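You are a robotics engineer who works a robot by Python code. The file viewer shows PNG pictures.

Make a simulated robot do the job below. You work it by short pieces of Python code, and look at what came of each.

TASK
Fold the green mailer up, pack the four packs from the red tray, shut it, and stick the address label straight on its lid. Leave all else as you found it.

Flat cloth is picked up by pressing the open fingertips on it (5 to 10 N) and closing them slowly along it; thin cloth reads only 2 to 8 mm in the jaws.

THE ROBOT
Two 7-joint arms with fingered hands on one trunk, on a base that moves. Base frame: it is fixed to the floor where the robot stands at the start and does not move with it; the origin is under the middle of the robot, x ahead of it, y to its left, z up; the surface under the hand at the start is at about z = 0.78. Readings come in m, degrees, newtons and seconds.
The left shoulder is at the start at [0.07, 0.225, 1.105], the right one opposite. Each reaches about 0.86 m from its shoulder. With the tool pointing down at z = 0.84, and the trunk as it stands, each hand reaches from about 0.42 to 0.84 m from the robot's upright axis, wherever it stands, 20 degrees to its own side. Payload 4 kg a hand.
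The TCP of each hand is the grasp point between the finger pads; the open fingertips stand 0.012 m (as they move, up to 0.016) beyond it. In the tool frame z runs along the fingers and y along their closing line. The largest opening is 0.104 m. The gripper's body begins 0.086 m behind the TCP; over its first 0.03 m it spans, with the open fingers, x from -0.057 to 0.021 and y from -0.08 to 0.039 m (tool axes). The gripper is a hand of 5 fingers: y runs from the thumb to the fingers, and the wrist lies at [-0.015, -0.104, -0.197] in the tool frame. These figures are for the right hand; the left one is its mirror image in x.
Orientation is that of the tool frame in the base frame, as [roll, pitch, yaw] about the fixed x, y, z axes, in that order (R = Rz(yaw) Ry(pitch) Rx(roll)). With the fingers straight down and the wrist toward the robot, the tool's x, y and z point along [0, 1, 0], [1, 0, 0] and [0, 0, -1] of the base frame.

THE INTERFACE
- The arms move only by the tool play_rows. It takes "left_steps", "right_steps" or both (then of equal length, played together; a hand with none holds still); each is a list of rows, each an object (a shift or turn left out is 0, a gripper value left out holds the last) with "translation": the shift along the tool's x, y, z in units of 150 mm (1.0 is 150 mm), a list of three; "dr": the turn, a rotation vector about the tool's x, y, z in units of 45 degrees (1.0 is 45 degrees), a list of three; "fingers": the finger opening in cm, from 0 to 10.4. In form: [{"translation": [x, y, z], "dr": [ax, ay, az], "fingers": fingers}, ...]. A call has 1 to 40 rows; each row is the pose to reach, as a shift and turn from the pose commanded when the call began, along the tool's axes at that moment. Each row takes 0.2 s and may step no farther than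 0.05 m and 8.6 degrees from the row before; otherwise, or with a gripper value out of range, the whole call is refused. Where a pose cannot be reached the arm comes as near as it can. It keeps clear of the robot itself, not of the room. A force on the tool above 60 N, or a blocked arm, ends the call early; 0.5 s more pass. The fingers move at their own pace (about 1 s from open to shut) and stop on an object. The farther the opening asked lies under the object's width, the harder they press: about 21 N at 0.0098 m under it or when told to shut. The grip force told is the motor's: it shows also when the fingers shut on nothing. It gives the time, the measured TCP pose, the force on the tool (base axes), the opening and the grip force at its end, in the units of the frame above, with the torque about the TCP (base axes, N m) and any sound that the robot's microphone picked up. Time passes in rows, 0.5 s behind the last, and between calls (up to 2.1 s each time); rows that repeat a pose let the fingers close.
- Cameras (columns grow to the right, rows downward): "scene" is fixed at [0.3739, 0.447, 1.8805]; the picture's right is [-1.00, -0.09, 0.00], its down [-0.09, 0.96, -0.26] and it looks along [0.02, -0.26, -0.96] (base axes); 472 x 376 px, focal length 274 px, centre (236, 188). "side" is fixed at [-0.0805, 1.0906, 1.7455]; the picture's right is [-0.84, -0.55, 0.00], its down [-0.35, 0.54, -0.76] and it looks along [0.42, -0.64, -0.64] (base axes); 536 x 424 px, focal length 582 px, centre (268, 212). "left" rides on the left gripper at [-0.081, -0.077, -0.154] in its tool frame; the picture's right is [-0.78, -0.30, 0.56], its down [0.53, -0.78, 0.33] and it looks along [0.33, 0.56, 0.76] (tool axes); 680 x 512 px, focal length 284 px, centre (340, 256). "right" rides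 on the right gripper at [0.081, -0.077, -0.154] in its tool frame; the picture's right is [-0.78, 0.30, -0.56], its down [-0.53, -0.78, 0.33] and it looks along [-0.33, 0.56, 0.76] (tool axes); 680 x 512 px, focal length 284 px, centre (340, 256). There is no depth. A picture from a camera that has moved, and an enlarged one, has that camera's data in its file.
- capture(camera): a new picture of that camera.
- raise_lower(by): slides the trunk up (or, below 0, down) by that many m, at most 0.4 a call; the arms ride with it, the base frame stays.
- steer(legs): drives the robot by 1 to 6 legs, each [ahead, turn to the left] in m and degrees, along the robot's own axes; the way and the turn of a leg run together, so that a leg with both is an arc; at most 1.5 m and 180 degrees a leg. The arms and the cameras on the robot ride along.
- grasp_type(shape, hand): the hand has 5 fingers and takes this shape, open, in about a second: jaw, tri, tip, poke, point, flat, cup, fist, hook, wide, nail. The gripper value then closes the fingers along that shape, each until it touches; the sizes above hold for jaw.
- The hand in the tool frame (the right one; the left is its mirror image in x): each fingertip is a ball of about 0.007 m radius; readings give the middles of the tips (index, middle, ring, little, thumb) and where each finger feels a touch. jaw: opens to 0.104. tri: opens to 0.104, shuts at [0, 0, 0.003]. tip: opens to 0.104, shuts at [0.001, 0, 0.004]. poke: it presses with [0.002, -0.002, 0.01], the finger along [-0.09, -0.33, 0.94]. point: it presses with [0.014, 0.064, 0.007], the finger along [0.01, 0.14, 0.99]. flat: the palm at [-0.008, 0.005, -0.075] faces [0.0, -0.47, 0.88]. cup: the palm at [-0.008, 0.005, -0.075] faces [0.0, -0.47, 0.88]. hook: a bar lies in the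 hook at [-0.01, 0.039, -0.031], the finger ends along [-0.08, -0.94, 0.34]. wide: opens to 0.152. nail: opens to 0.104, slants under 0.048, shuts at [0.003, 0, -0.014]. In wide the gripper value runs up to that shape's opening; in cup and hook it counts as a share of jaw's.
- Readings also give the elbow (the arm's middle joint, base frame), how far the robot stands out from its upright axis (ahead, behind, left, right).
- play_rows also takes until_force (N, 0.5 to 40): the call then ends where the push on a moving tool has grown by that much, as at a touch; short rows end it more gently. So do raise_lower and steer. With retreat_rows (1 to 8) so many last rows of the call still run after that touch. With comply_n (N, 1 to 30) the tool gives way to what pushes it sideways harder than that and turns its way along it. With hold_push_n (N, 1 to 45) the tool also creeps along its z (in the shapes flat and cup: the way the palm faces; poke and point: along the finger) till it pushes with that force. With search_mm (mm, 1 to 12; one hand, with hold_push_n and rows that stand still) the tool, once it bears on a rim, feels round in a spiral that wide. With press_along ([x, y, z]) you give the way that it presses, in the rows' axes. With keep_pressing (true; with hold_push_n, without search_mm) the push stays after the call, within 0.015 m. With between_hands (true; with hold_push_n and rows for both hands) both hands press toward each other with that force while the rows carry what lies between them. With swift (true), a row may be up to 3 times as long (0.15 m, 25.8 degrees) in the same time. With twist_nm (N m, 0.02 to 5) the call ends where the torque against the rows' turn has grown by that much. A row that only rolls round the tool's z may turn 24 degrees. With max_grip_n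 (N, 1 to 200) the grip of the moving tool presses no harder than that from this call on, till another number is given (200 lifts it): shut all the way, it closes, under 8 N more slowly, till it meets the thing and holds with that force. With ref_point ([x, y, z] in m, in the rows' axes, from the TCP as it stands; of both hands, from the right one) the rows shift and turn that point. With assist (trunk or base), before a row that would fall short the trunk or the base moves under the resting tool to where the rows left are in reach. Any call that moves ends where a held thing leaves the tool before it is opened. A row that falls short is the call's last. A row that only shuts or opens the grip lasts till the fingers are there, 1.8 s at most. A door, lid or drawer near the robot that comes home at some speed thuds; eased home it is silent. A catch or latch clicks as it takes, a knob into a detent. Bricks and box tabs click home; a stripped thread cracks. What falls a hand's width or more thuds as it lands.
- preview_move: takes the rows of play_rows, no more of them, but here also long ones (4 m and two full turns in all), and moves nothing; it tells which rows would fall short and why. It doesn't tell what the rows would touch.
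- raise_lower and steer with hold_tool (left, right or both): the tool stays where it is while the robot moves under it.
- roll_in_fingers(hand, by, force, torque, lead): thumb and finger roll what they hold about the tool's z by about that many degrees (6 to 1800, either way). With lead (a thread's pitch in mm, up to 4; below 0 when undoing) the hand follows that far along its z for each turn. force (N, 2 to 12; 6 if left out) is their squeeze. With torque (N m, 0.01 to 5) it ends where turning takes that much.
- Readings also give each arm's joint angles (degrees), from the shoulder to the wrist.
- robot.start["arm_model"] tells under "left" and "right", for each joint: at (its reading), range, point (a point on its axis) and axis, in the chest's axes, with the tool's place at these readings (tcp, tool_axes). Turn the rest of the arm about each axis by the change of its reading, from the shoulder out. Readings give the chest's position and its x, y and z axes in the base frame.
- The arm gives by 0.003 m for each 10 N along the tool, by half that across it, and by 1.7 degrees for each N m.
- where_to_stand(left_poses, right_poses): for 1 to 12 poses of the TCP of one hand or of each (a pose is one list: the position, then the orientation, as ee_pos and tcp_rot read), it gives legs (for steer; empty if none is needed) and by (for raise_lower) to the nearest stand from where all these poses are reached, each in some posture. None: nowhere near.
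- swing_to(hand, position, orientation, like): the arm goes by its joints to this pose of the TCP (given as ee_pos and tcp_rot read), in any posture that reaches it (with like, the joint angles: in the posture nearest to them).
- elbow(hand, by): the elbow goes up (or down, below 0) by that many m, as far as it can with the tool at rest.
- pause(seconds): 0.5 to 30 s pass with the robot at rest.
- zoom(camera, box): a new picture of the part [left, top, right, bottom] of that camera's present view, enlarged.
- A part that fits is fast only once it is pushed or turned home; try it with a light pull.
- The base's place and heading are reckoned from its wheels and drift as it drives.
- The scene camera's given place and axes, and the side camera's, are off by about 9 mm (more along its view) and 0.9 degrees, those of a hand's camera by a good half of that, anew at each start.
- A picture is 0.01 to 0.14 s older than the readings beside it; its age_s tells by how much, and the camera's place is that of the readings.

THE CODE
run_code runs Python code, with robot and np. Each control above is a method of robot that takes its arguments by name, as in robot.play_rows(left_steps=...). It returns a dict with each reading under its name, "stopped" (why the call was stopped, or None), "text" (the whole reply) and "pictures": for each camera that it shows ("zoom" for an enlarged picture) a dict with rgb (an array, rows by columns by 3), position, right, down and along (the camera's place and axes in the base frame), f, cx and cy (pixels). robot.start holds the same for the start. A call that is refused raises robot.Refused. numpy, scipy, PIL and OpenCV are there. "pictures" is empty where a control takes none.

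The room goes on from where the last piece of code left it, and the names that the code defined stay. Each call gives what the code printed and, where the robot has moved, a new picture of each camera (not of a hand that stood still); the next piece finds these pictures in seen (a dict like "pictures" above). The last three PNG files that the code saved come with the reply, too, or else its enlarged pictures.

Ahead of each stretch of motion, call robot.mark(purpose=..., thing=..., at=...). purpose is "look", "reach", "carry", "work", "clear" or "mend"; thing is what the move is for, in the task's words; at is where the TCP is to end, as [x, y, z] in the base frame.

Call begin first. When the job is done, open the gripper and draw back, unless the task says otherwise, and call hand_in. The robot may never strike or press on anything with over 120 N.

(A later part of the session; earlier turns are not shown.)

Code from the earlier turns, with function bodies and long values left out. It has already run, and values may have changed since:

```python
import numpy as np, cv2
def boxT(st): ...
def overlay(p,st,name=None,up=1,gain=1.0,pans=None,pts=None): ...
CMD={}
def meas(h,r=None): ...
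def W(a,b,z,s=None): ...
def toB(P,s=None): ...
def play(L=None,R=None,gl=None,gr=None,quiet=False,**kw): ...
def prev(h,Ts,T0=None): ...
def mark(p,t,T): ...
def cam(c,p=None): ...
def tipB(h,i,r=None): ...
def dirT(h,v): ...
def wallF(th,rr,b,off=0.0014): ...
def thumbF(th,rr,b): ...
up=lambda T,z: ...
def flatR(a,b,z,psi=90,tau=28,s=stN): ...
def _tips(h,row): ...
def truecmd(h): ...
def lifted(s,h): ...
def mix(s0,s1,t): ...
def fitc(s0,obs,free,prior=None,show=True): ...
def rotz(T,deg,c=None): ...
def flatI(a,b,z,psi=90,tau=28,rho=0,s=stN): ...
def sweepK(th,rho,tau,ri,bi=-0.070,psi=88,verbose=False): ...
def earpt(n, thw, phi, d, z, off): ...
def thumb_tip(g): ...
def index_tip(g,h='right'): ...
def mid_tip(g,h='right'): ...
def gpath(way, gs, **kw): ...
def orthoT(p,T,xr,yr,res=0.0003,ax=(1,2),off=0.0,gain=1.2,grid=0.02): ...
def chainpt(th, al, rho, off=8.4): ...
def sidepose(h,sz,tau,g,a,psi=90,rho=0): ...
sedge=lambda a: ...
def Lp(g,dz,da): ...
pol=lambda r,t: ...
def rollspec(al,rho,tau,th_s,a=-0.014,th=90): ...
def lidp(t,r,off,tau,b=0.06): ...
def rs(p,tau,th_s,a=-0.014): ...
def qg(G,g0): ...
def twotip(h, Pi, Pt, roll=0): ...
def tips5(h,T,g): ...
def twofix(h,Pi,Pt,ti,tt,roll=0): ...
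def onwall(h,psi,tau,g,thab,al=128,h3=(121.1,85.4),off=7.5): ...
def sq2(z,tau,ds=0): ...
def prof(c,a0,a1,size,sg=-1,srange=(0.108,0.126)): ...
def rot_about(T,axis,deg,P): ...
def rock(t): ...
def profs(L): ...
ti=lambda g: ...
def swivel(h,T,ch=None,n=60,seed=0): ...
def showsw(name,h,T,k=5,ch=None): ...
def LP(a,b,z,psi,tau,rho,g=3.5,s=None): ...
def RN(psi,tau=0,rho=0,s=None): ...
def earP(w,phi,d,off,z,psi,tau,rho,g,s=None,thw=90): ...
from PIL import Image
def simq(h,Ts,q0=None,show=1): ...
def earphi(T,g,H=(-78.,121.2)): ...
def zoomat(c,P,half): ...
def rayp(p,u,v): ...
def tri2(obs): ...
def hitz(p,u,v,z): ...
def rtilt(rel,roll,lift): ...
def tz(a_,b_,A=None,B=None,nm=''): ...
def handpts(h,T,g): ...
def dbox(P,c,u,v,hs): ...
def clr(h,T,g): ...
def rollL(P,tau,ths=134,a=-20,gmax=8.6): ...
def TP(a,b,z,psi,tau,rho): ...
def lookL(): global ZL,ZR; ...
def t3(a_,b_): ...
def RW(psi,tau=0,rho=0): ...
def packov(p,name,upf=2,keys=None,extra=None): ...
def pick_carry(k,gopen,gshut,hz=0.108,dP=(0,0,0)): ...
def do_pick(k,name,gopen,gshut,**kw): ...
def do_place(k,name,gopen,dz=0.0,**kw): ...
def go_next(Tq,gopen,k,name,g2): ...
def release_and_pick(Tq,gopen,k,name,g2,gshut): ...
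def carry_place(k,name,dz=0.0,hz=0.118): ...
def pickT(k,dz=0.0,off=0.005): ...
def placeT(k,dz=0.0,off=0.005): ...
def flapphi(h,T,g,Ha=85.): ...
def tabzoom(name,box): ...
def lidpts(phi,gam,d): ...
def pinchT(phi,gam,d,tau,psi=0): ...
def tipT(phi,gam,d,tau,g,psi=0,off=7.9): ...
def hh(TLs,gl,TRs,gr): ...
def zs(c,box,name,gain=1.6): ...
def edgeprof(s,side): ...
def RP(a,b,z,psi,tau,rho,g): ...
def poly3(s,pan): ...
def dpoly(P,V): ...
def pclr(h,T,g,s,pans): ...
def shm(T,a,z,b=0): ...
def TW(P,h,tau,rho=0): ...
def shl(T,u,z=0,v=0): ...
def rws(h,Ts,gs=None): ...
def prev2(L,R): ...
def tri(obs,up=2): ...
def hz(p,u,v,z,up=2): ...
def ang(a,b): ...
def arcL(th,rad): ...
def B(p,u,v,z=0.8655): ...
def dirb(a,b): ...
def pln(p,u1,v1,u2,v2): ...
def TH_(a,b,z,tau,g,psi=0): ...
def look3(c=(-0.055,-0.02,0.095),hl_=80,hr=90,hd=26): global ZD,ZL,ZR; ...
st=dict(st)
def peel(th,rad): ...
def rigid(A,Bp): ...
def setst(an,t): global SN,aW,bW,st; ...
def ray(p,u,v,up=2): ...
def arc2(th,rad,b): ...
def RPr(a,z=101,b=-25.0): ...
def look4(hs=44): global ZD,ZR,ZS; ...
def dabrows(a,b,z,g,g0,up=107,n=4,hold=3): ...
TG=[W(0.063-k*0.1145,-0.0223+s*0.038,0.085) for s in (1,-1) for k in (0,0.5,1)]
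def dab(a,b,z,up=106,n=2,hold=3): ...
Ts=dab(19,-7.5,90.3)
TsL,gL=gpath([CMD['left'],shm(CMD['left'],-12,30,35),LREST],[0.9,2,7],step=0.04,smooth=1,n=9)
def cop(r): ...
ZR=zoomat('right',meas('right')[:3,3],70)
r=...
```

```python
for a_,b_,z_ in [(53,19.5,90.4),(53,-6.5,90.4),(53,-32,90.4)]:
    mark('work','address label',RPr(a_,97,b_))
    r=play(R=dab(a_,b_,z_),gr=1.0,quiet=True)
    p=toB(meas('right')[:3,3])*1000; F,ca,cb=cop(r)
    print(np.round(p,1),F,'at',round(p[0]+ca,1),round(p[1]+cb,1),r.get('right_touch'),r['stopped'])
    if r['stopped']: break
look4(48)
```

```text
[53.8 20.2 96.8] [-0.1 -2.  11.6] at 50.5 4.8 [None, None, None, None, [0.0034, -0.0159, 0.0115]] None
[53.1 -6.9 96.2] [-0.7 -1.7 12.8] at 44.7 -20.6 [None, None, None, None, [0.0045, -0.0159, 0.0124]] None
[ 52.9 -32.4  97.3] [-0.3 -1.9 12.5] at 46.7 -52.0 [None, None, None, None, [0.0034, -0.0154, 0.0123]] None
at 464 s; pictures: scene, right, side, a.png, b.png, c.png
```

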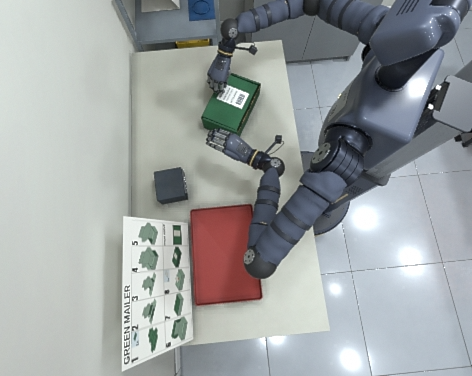

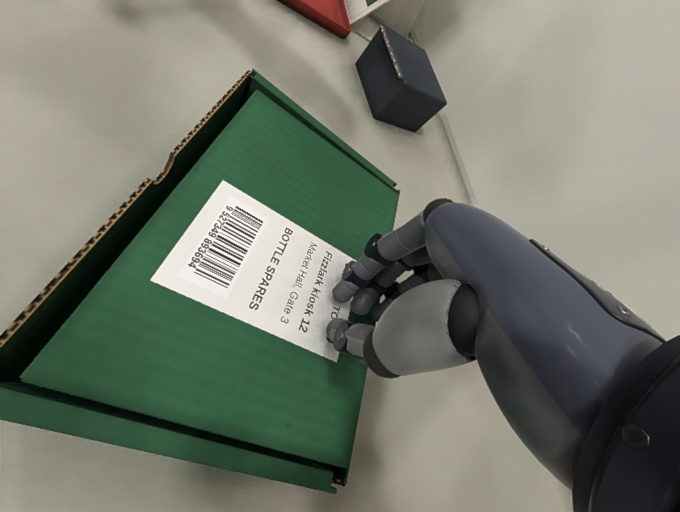

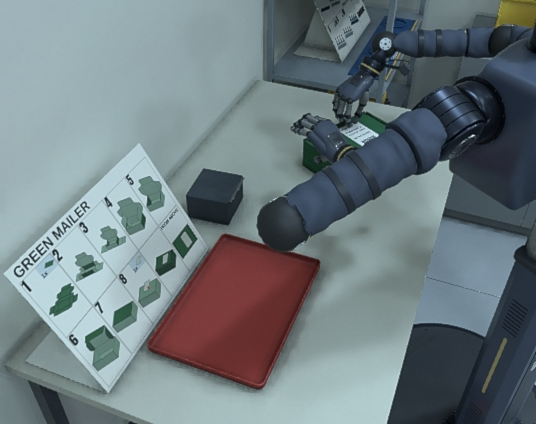

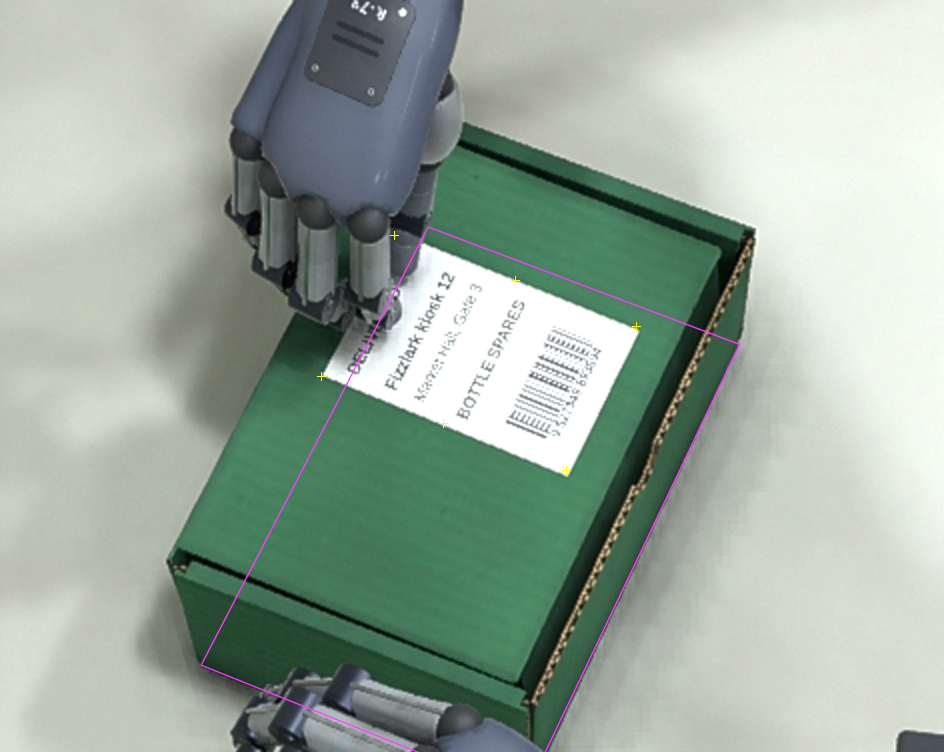

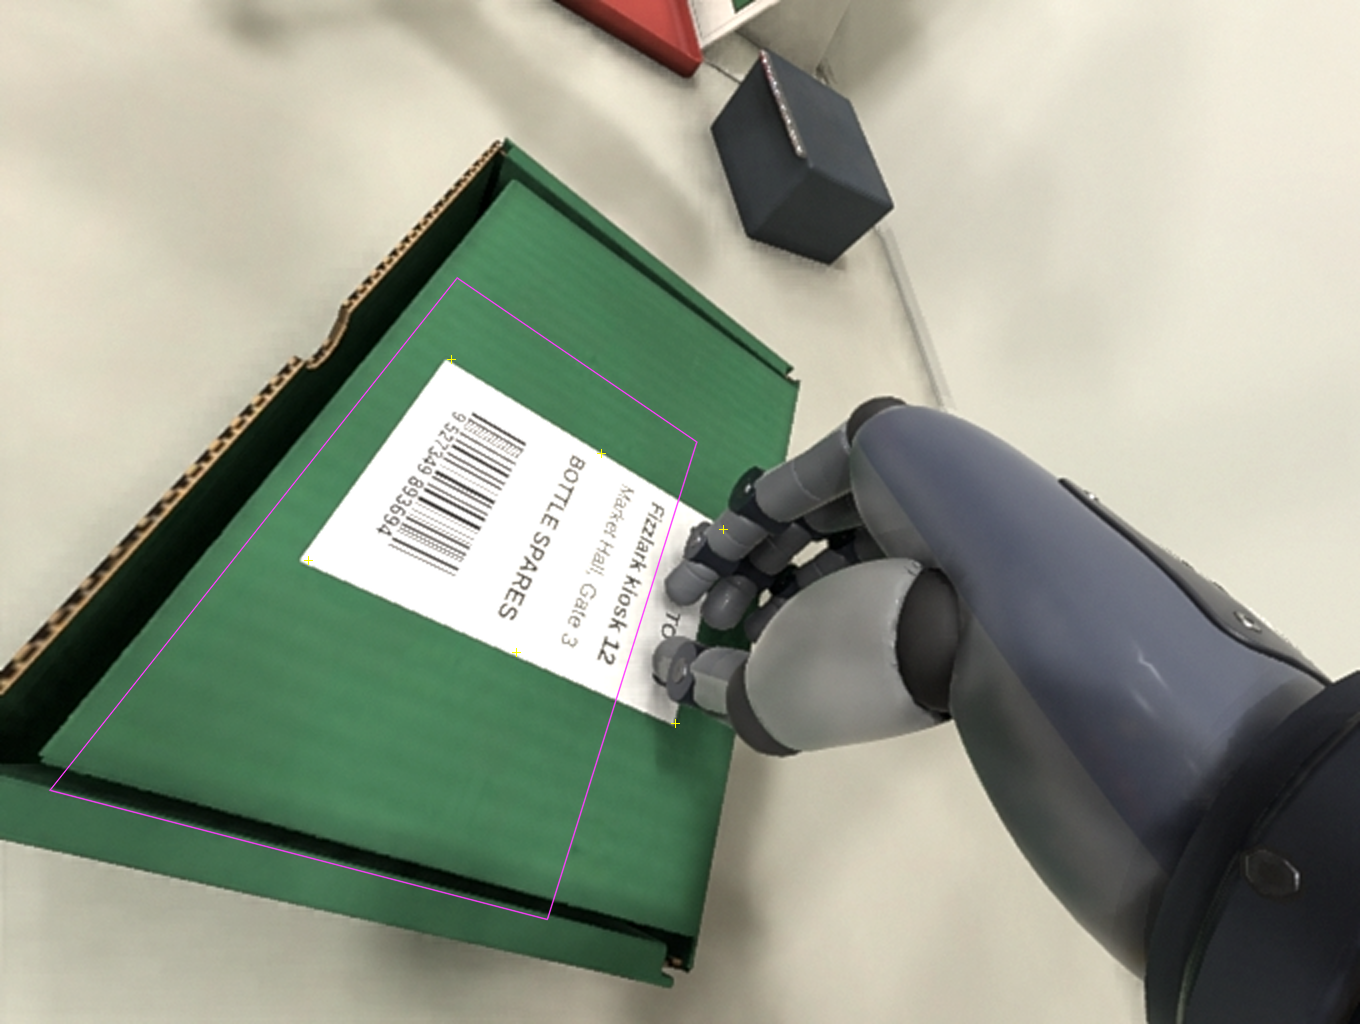

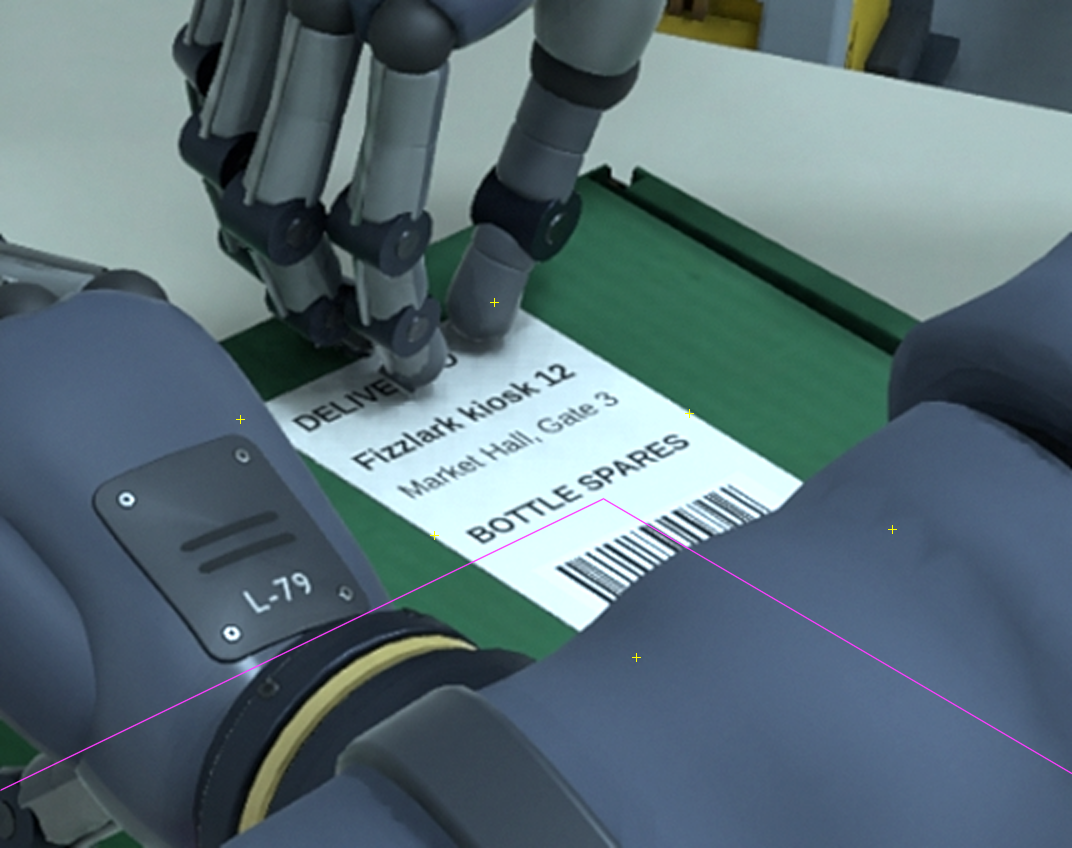

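```python
T0=CMD['right'].copy()
RREST=TP(-30,-190,210,80,15,0)
Ts,gs=gpath([T0,shm(T0,0,22),shm(T0,-12,65,-25),RREST],[1.0,1.0,3,8],step=0.04,smooth=1)
txt=prev('right',Ts); print(txt[:300])
for T,g in zip(Ts,gs): print(tips5('right',T,g), np.round(handpts('right',T,g)[5][0],3))
```

```text
every row is in reach
right fingertips at the last pose, as now bent (base frame): [[0.377, -0.348, 0.989], [0.391, -0.356, 0.989], [0.405, -0.363, 0.993], [0.418, -0.371, 1.005], [0.37, -0.372, 0.984]]
[[47, -21, 107], [64, -22, 107], [80, -22, 111], [96, -22, 124], [52, -46, 108]] [ 0.478 -0.342  1.087]
[[39, -31, 140], [56, -31, 140], [72, -31, 144], [88, -31, 157], [43, -70, 141]] [ 0.466 -0.356  1.12 ]
[[25, -53, 160], [42, -54, 160], [58, -55, 164], [73, -55, 177], [27, -106, 158]] [ 0.436 -0.386  1.133]
[[10, -77, 177], [27, -79, 177], [43, -80, 181], [58, -82, 194], [10, -142, 171]] [ 0.404 -0.419  1.142]
[[-5, -103, 193], [12, -105, 192], [28, -107, 197], [43, -110, 210], [-9, -179, 181]] [ 0.37  -0.452  1.147]
[[-20, -129, 209], [-3, -131, 209], [13, -134, 213], [28, -138, 226], [-28, -215, 190]] [ 0.336 -0.485  1.151]
[[-28, -143, 218], [-11, -146, 218], [5, -149, 223], [20, -154, 235], [-38, -235, 195]] [ 0.318 -0.502  1.153]
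at 464 s; pictures: scene, side
```

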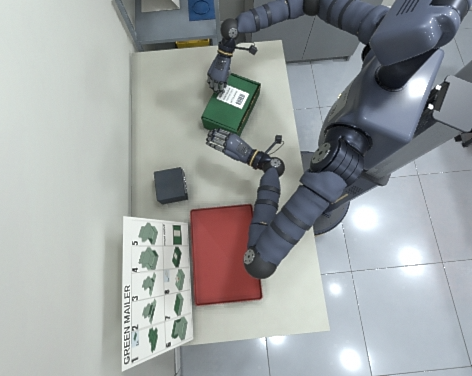

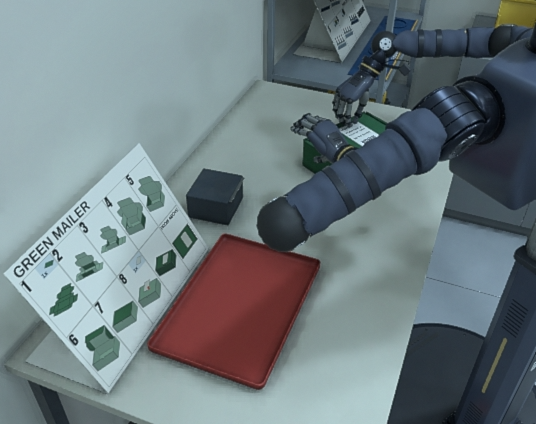

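```python
mark('clear','address label',RREST)
r=play(R=Ts,gr=gs,max_grip_n=200)
ZS=zoomat('scene',W(0.0,-0.0,0.08),48); overlay(ZS,st,'a.png',up=2,gain=1.1,pans=['base'])
ZR=cam('right'); overlay(ZR,st,'b.png',up=2,gain=1.2,pans=['base'])
ZD=zoomat('side',W(0.0,-0.02,0.085),45); overlay(ZD,st,'c.png',up=2,gain=1.3,pans=['base'])
print(r['text'])
```

```text
t=465.9 stopped=None
 l B=[-53.9 225.9 189.9] F_B=[-0.2  0.2 -0.3] gap=0.0703 gf=0.0 q=[23, 69, -74, 143, 128, 74, -80] err=1.4mm 0.2deg
 r B=[ -27.2 -191.9  209.1] F_B=[-0.9  0.1  0.8] gap=0.0814 gf=0.1 q=[64, 64, -67, 102, 122, -60, -59] err=3.5mm 0.3deg
  | right joints allow a turn about the tool's z of: [190.0, -140.0]
  | stops so far: 1, the hardest at 61 N
clock: 465.9
left_ee_pos: [0.4814, 0.0414, 0.9699]
left_tcp_rot: [129.9, 0.1, 66.9]
left_contact_force: [-0.1, 0.2, -0.3]
left_ft_torque: [0.02, 0.03, 0.0]
left_finger_gap: 0.0703
left_finger_force: 0.0
left_shape: jaw
left_fingertips: [[-0.0063, 0.0423, 0.0035], [0.011, 0.0423, 0.0043], [0.0277, 0.0415, 0.0005], [0.0436, 0.0439, -0.0128], [-0.0003, -0.044, 0.0031]]
left_joint angles: [22.6, 69.2, -74.4, 143.3, 127.9, 73.9, -80.4]
left_elbow: [0.3111, 0.4434, 1.0845]
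right_ee_pos: [0.3777, -0.3642, 0.9891]
right_tcp_rot: [165.2, 0.2, 152.0]
right_contact_force: [-0.8, 0.4, 0.8]
right_ft_torque: [0.03, 0.0, 0.0]
right_finger_gap: 0.0814
right_finger_force: 0.1
right_shape: jaw
right_fingertips: [[0.0064, 0.0468, 0.0044], [-0.0111, 0.0469, 0.0036], [-0.0272, 0.0482, 0.0013], [-0.0429, 0.0484, -0.0147], [-0.0002, -0.0468, 0.0027]]
right_joint angles: [64.4, 64.2, -66.6, 102.1, 121.9, -60.1, -59.4]
right_elbow: [0.0112, -0.5587, 1.1454]
right joints allow a turn about the tool's z of: [190.0, -140.0]
trunk travel left (down, up): [-0.702, 0.238]
robot x, y, heading: [-0.0014, 0.0003, -21.7]
stands out: [0.546, 0.27, 0.591, 0.588]
chest position: [0.0001, -0.0003, 1.208]
chest axes: [[0.9293, -0.3692, -0.0002], [0.3692, 0.9293, -0.0002], [0.0003, 0.0002, 1.0]]
stops so far: 1, the hardest at 61 N
at 466 s; pictures: scene, right, side, a.png, b.png, c.png
```

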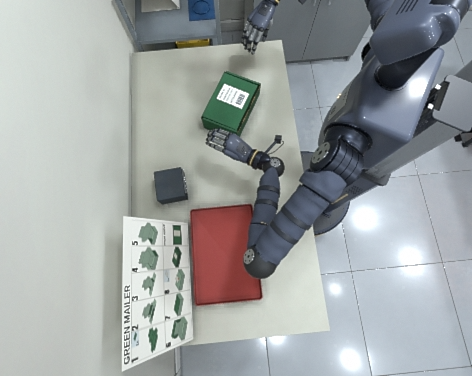

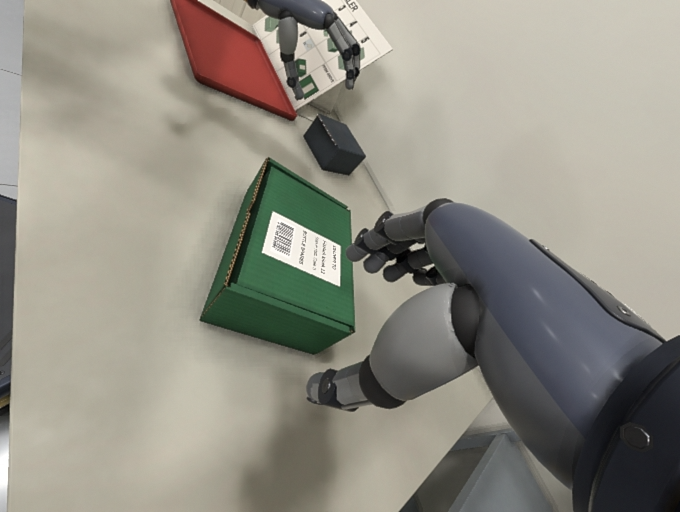

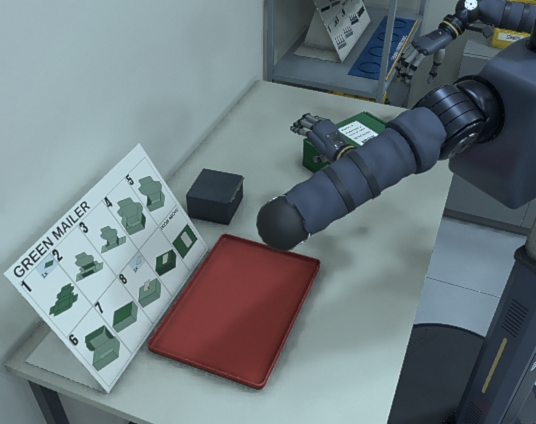

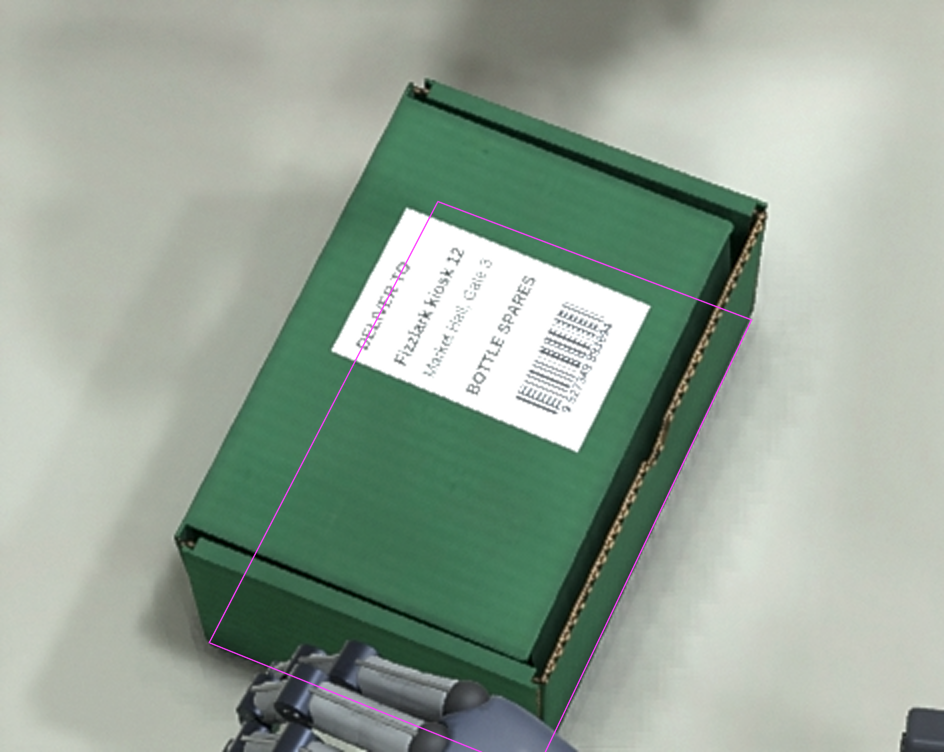

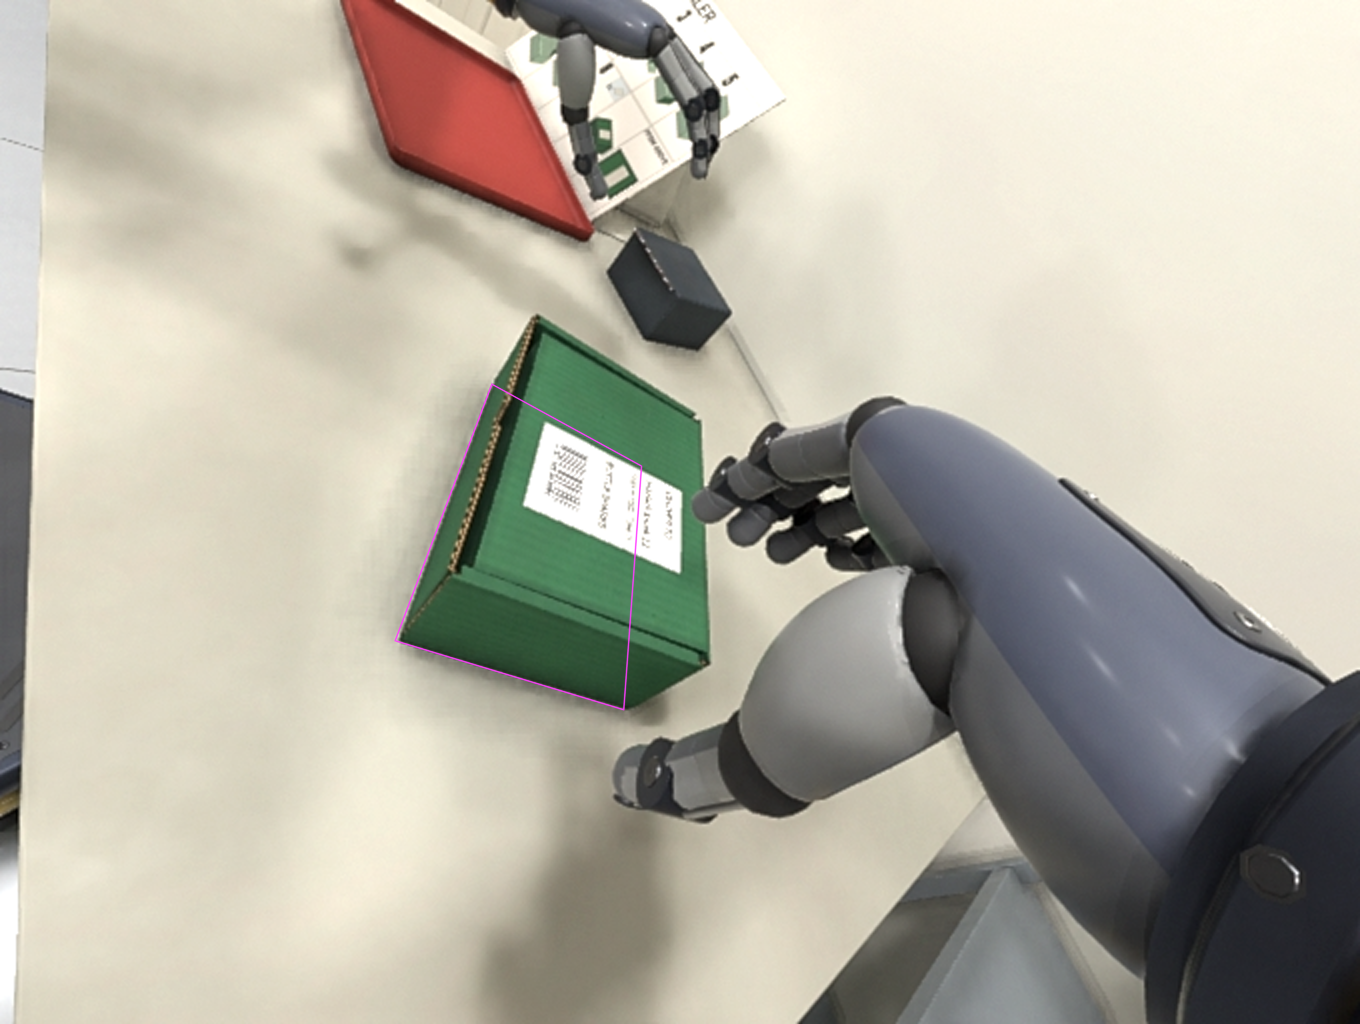

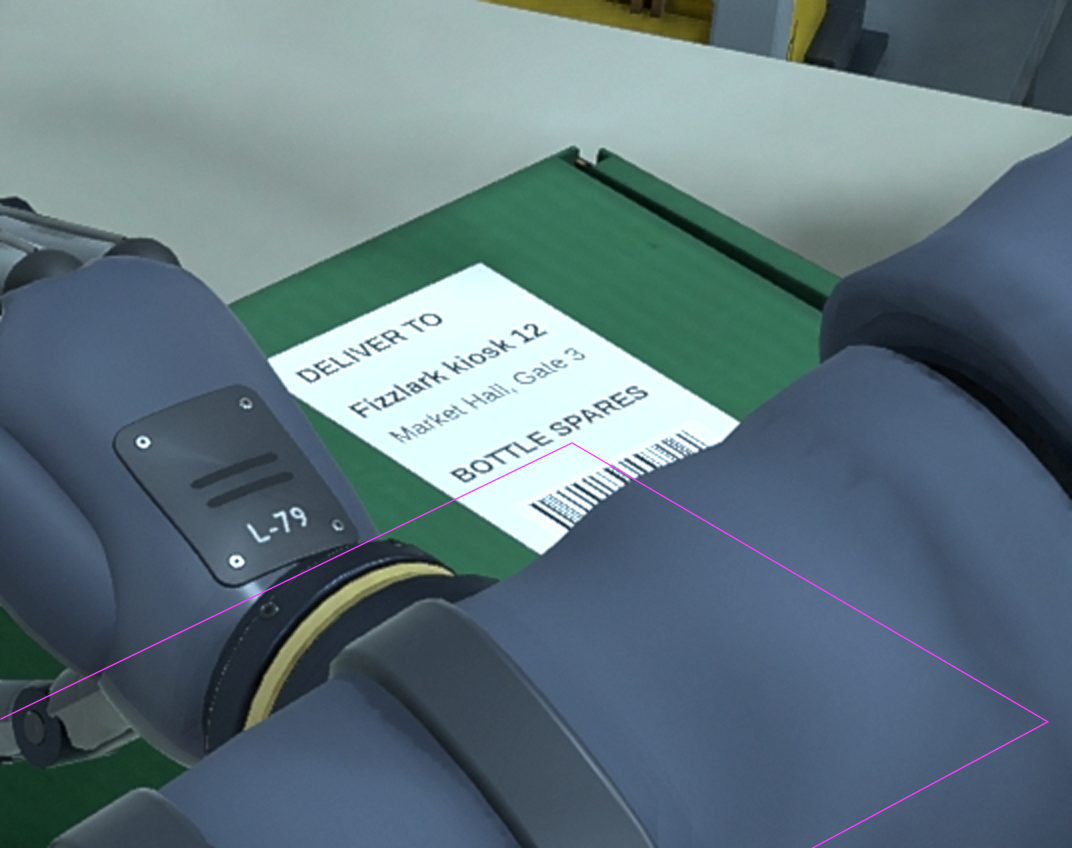

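```python
zl=lambda a:0.8655-(85-a)*0.003/158
def BL(p,u,v):
    x=B(p,u,v,0.864); return B(p,u,v,zl(x[0]))[:2]
Lc={k:BL(ZS,*uv) for k,uv in {'fL':(331,351),'fR':(406,207),'nR':(651,304),'nL':(579,452)}.items()}
Ld={k:BL(ZS,*uv) for k,uv in {'bL':(186,524),'bR':(407,96),'fR':(733,223),'fL':(529,662)}.items()}
an_=lambda d: round(float(np.degrees(np.arctan2(d[1],d[0]))),1)
print({k:np.round(v,1).tolist() for k,v in Lc.items()},{k:np.round(v,1).tolist() for k,v in Ld.items()})
print('label long edges',an_(Lc['fL']-Lc['nL']),an_(Lc['fR']-Lc['nR']),'lid sides',an_(Ld['bL']-Ld['fL']),an_(Ld['bR']-Ld['fR']))
print('label short edges',an_(Lc['fL']-Lc['fR']),an_(Lc['nL']-Lc['nR']),'lid back/front',an_(Ld['bL']-Ld['bR']),an_(Ld['fL']-Ld['fR']))
print('centres',np.mean(list(Lc.values()),0),np.mean(list(Ld.values()),0))
a0=robot.start['pictures']['scene']['rgb']; a1=robot.capture(camera='scene')['pictures']['scene']['rgb']
b0=robot.start['pictures']['side']['rgb']; b1=robot.capture(camera='side')['pictures']['side']['rgb']
Image.fromarray(np.hstack([a0,a1]).astype(np.uint8)).resize((472*3,376*3//2),Image.BICUBIC).save('a.png')
Image.fromarray(np.hstack([b0,b1]).astype(np.uint8)).resize((536*3,424*3//2),Image.BICUBIC).save('b.png')
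z=zs('right',[185,145,385,365],'c.png',gain=1.3)
```

```text
{'fL': [62.8, 15.3], 'fR': [62.9, -61.9], 'nR': [-52.5, -61.3], 'nL': [-52.7, 16.3]} {'bL': [83.7, 114.2], 'bR': [85.6, -112.9], 'fR': [-69.3, -112.4], 'fL': [-72.5, 113.6]}
label long edges -0.5 -0.3 lid sides 0.2 -0.2
label short edges 90.0 90.1 lid back/front 90.5 90.8
centres [  5.109 -22.891] [6.864 0.628]
at 466 s; pictures: a.png, b.png, c.png
```

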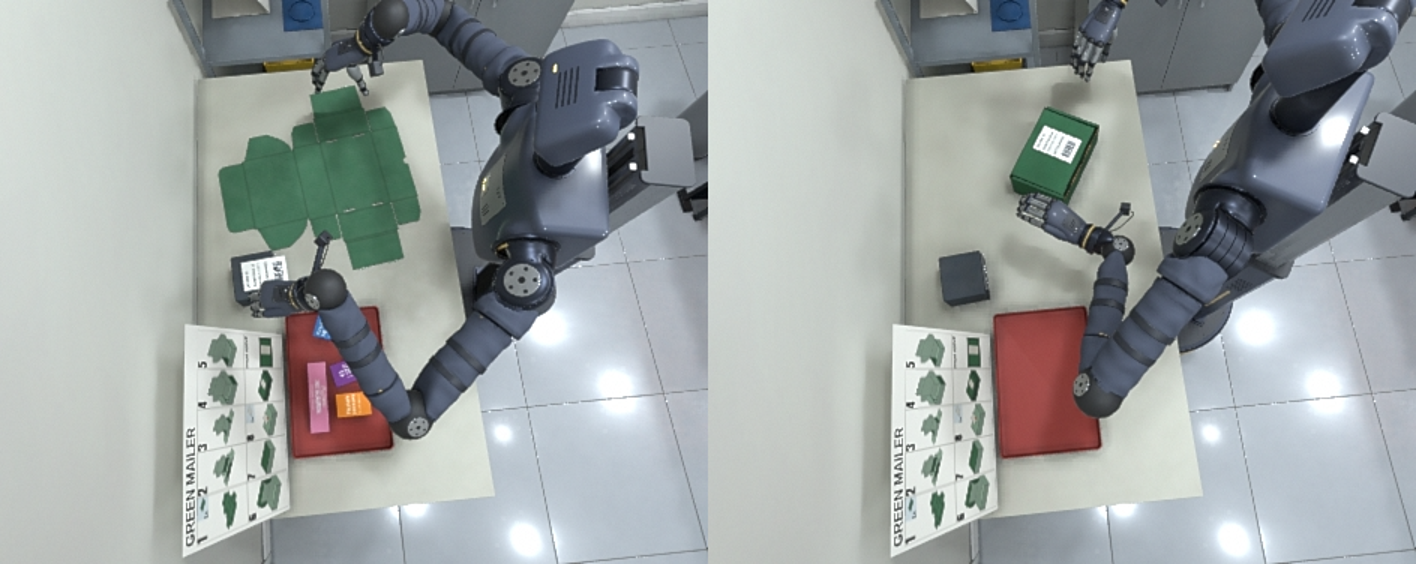

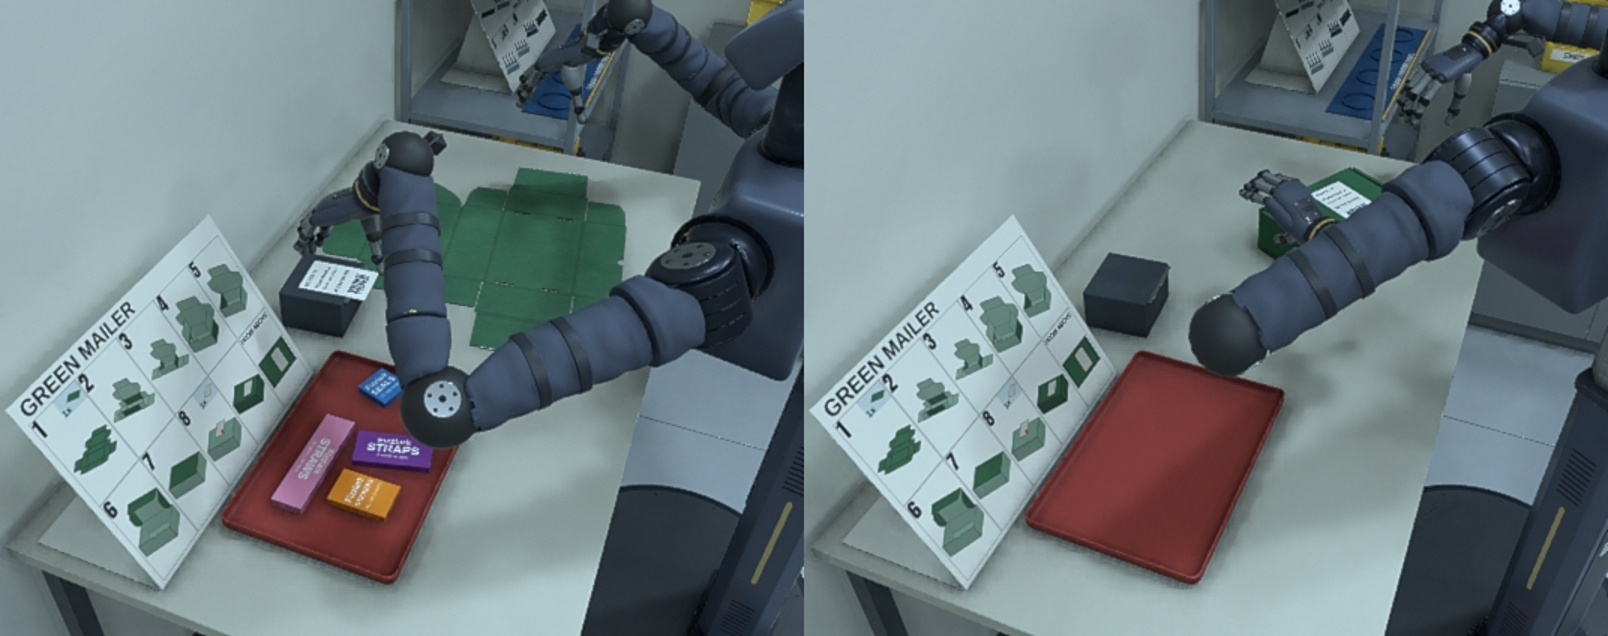

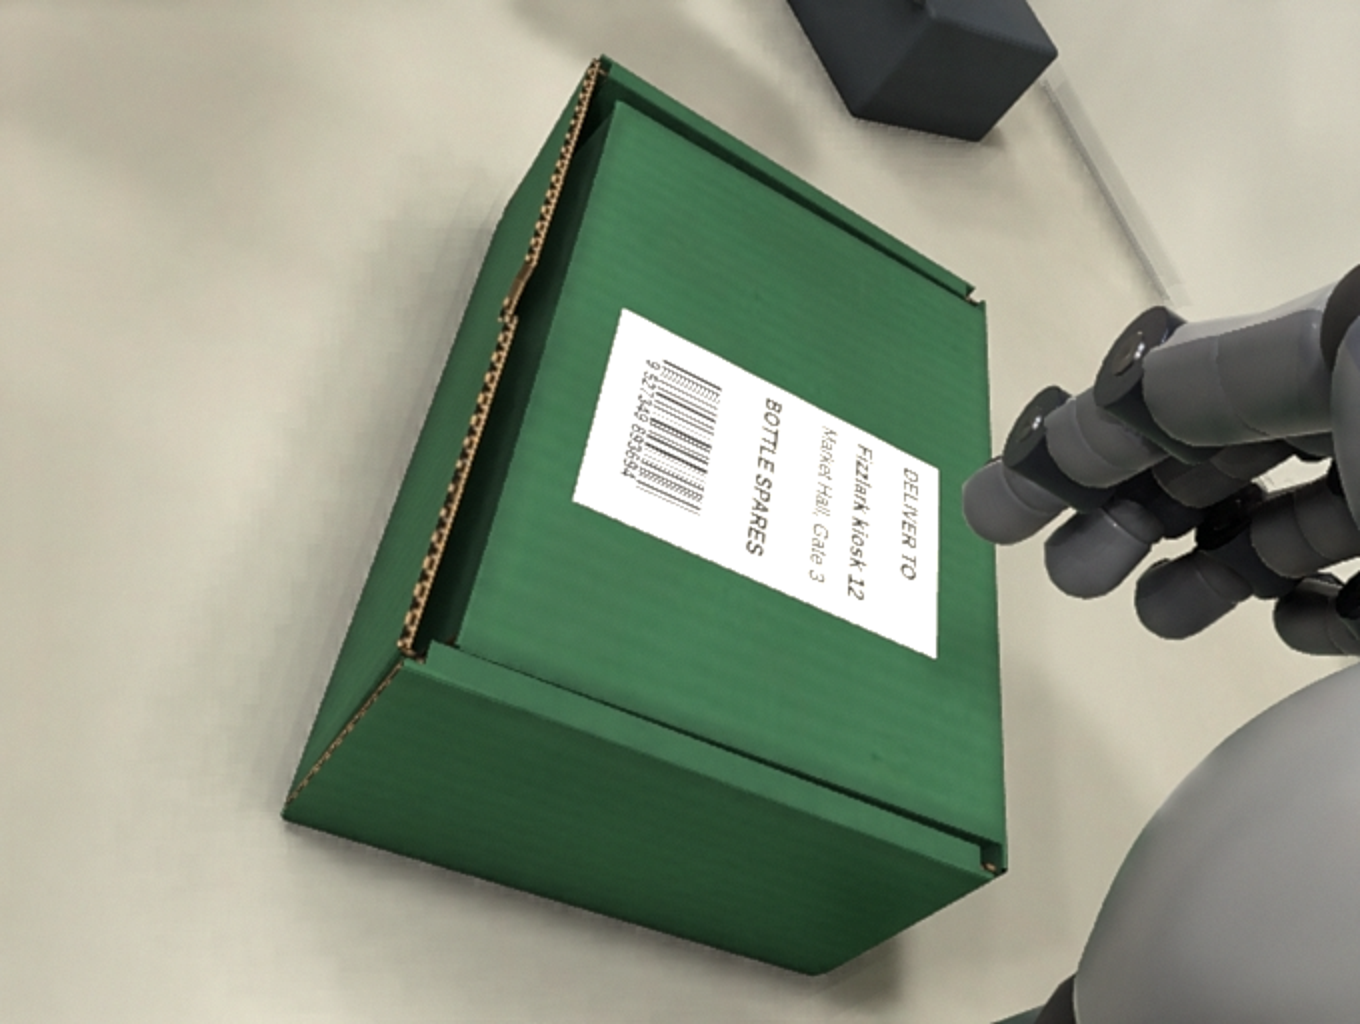

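Request:
hand_in()

```text
Handed in.
```

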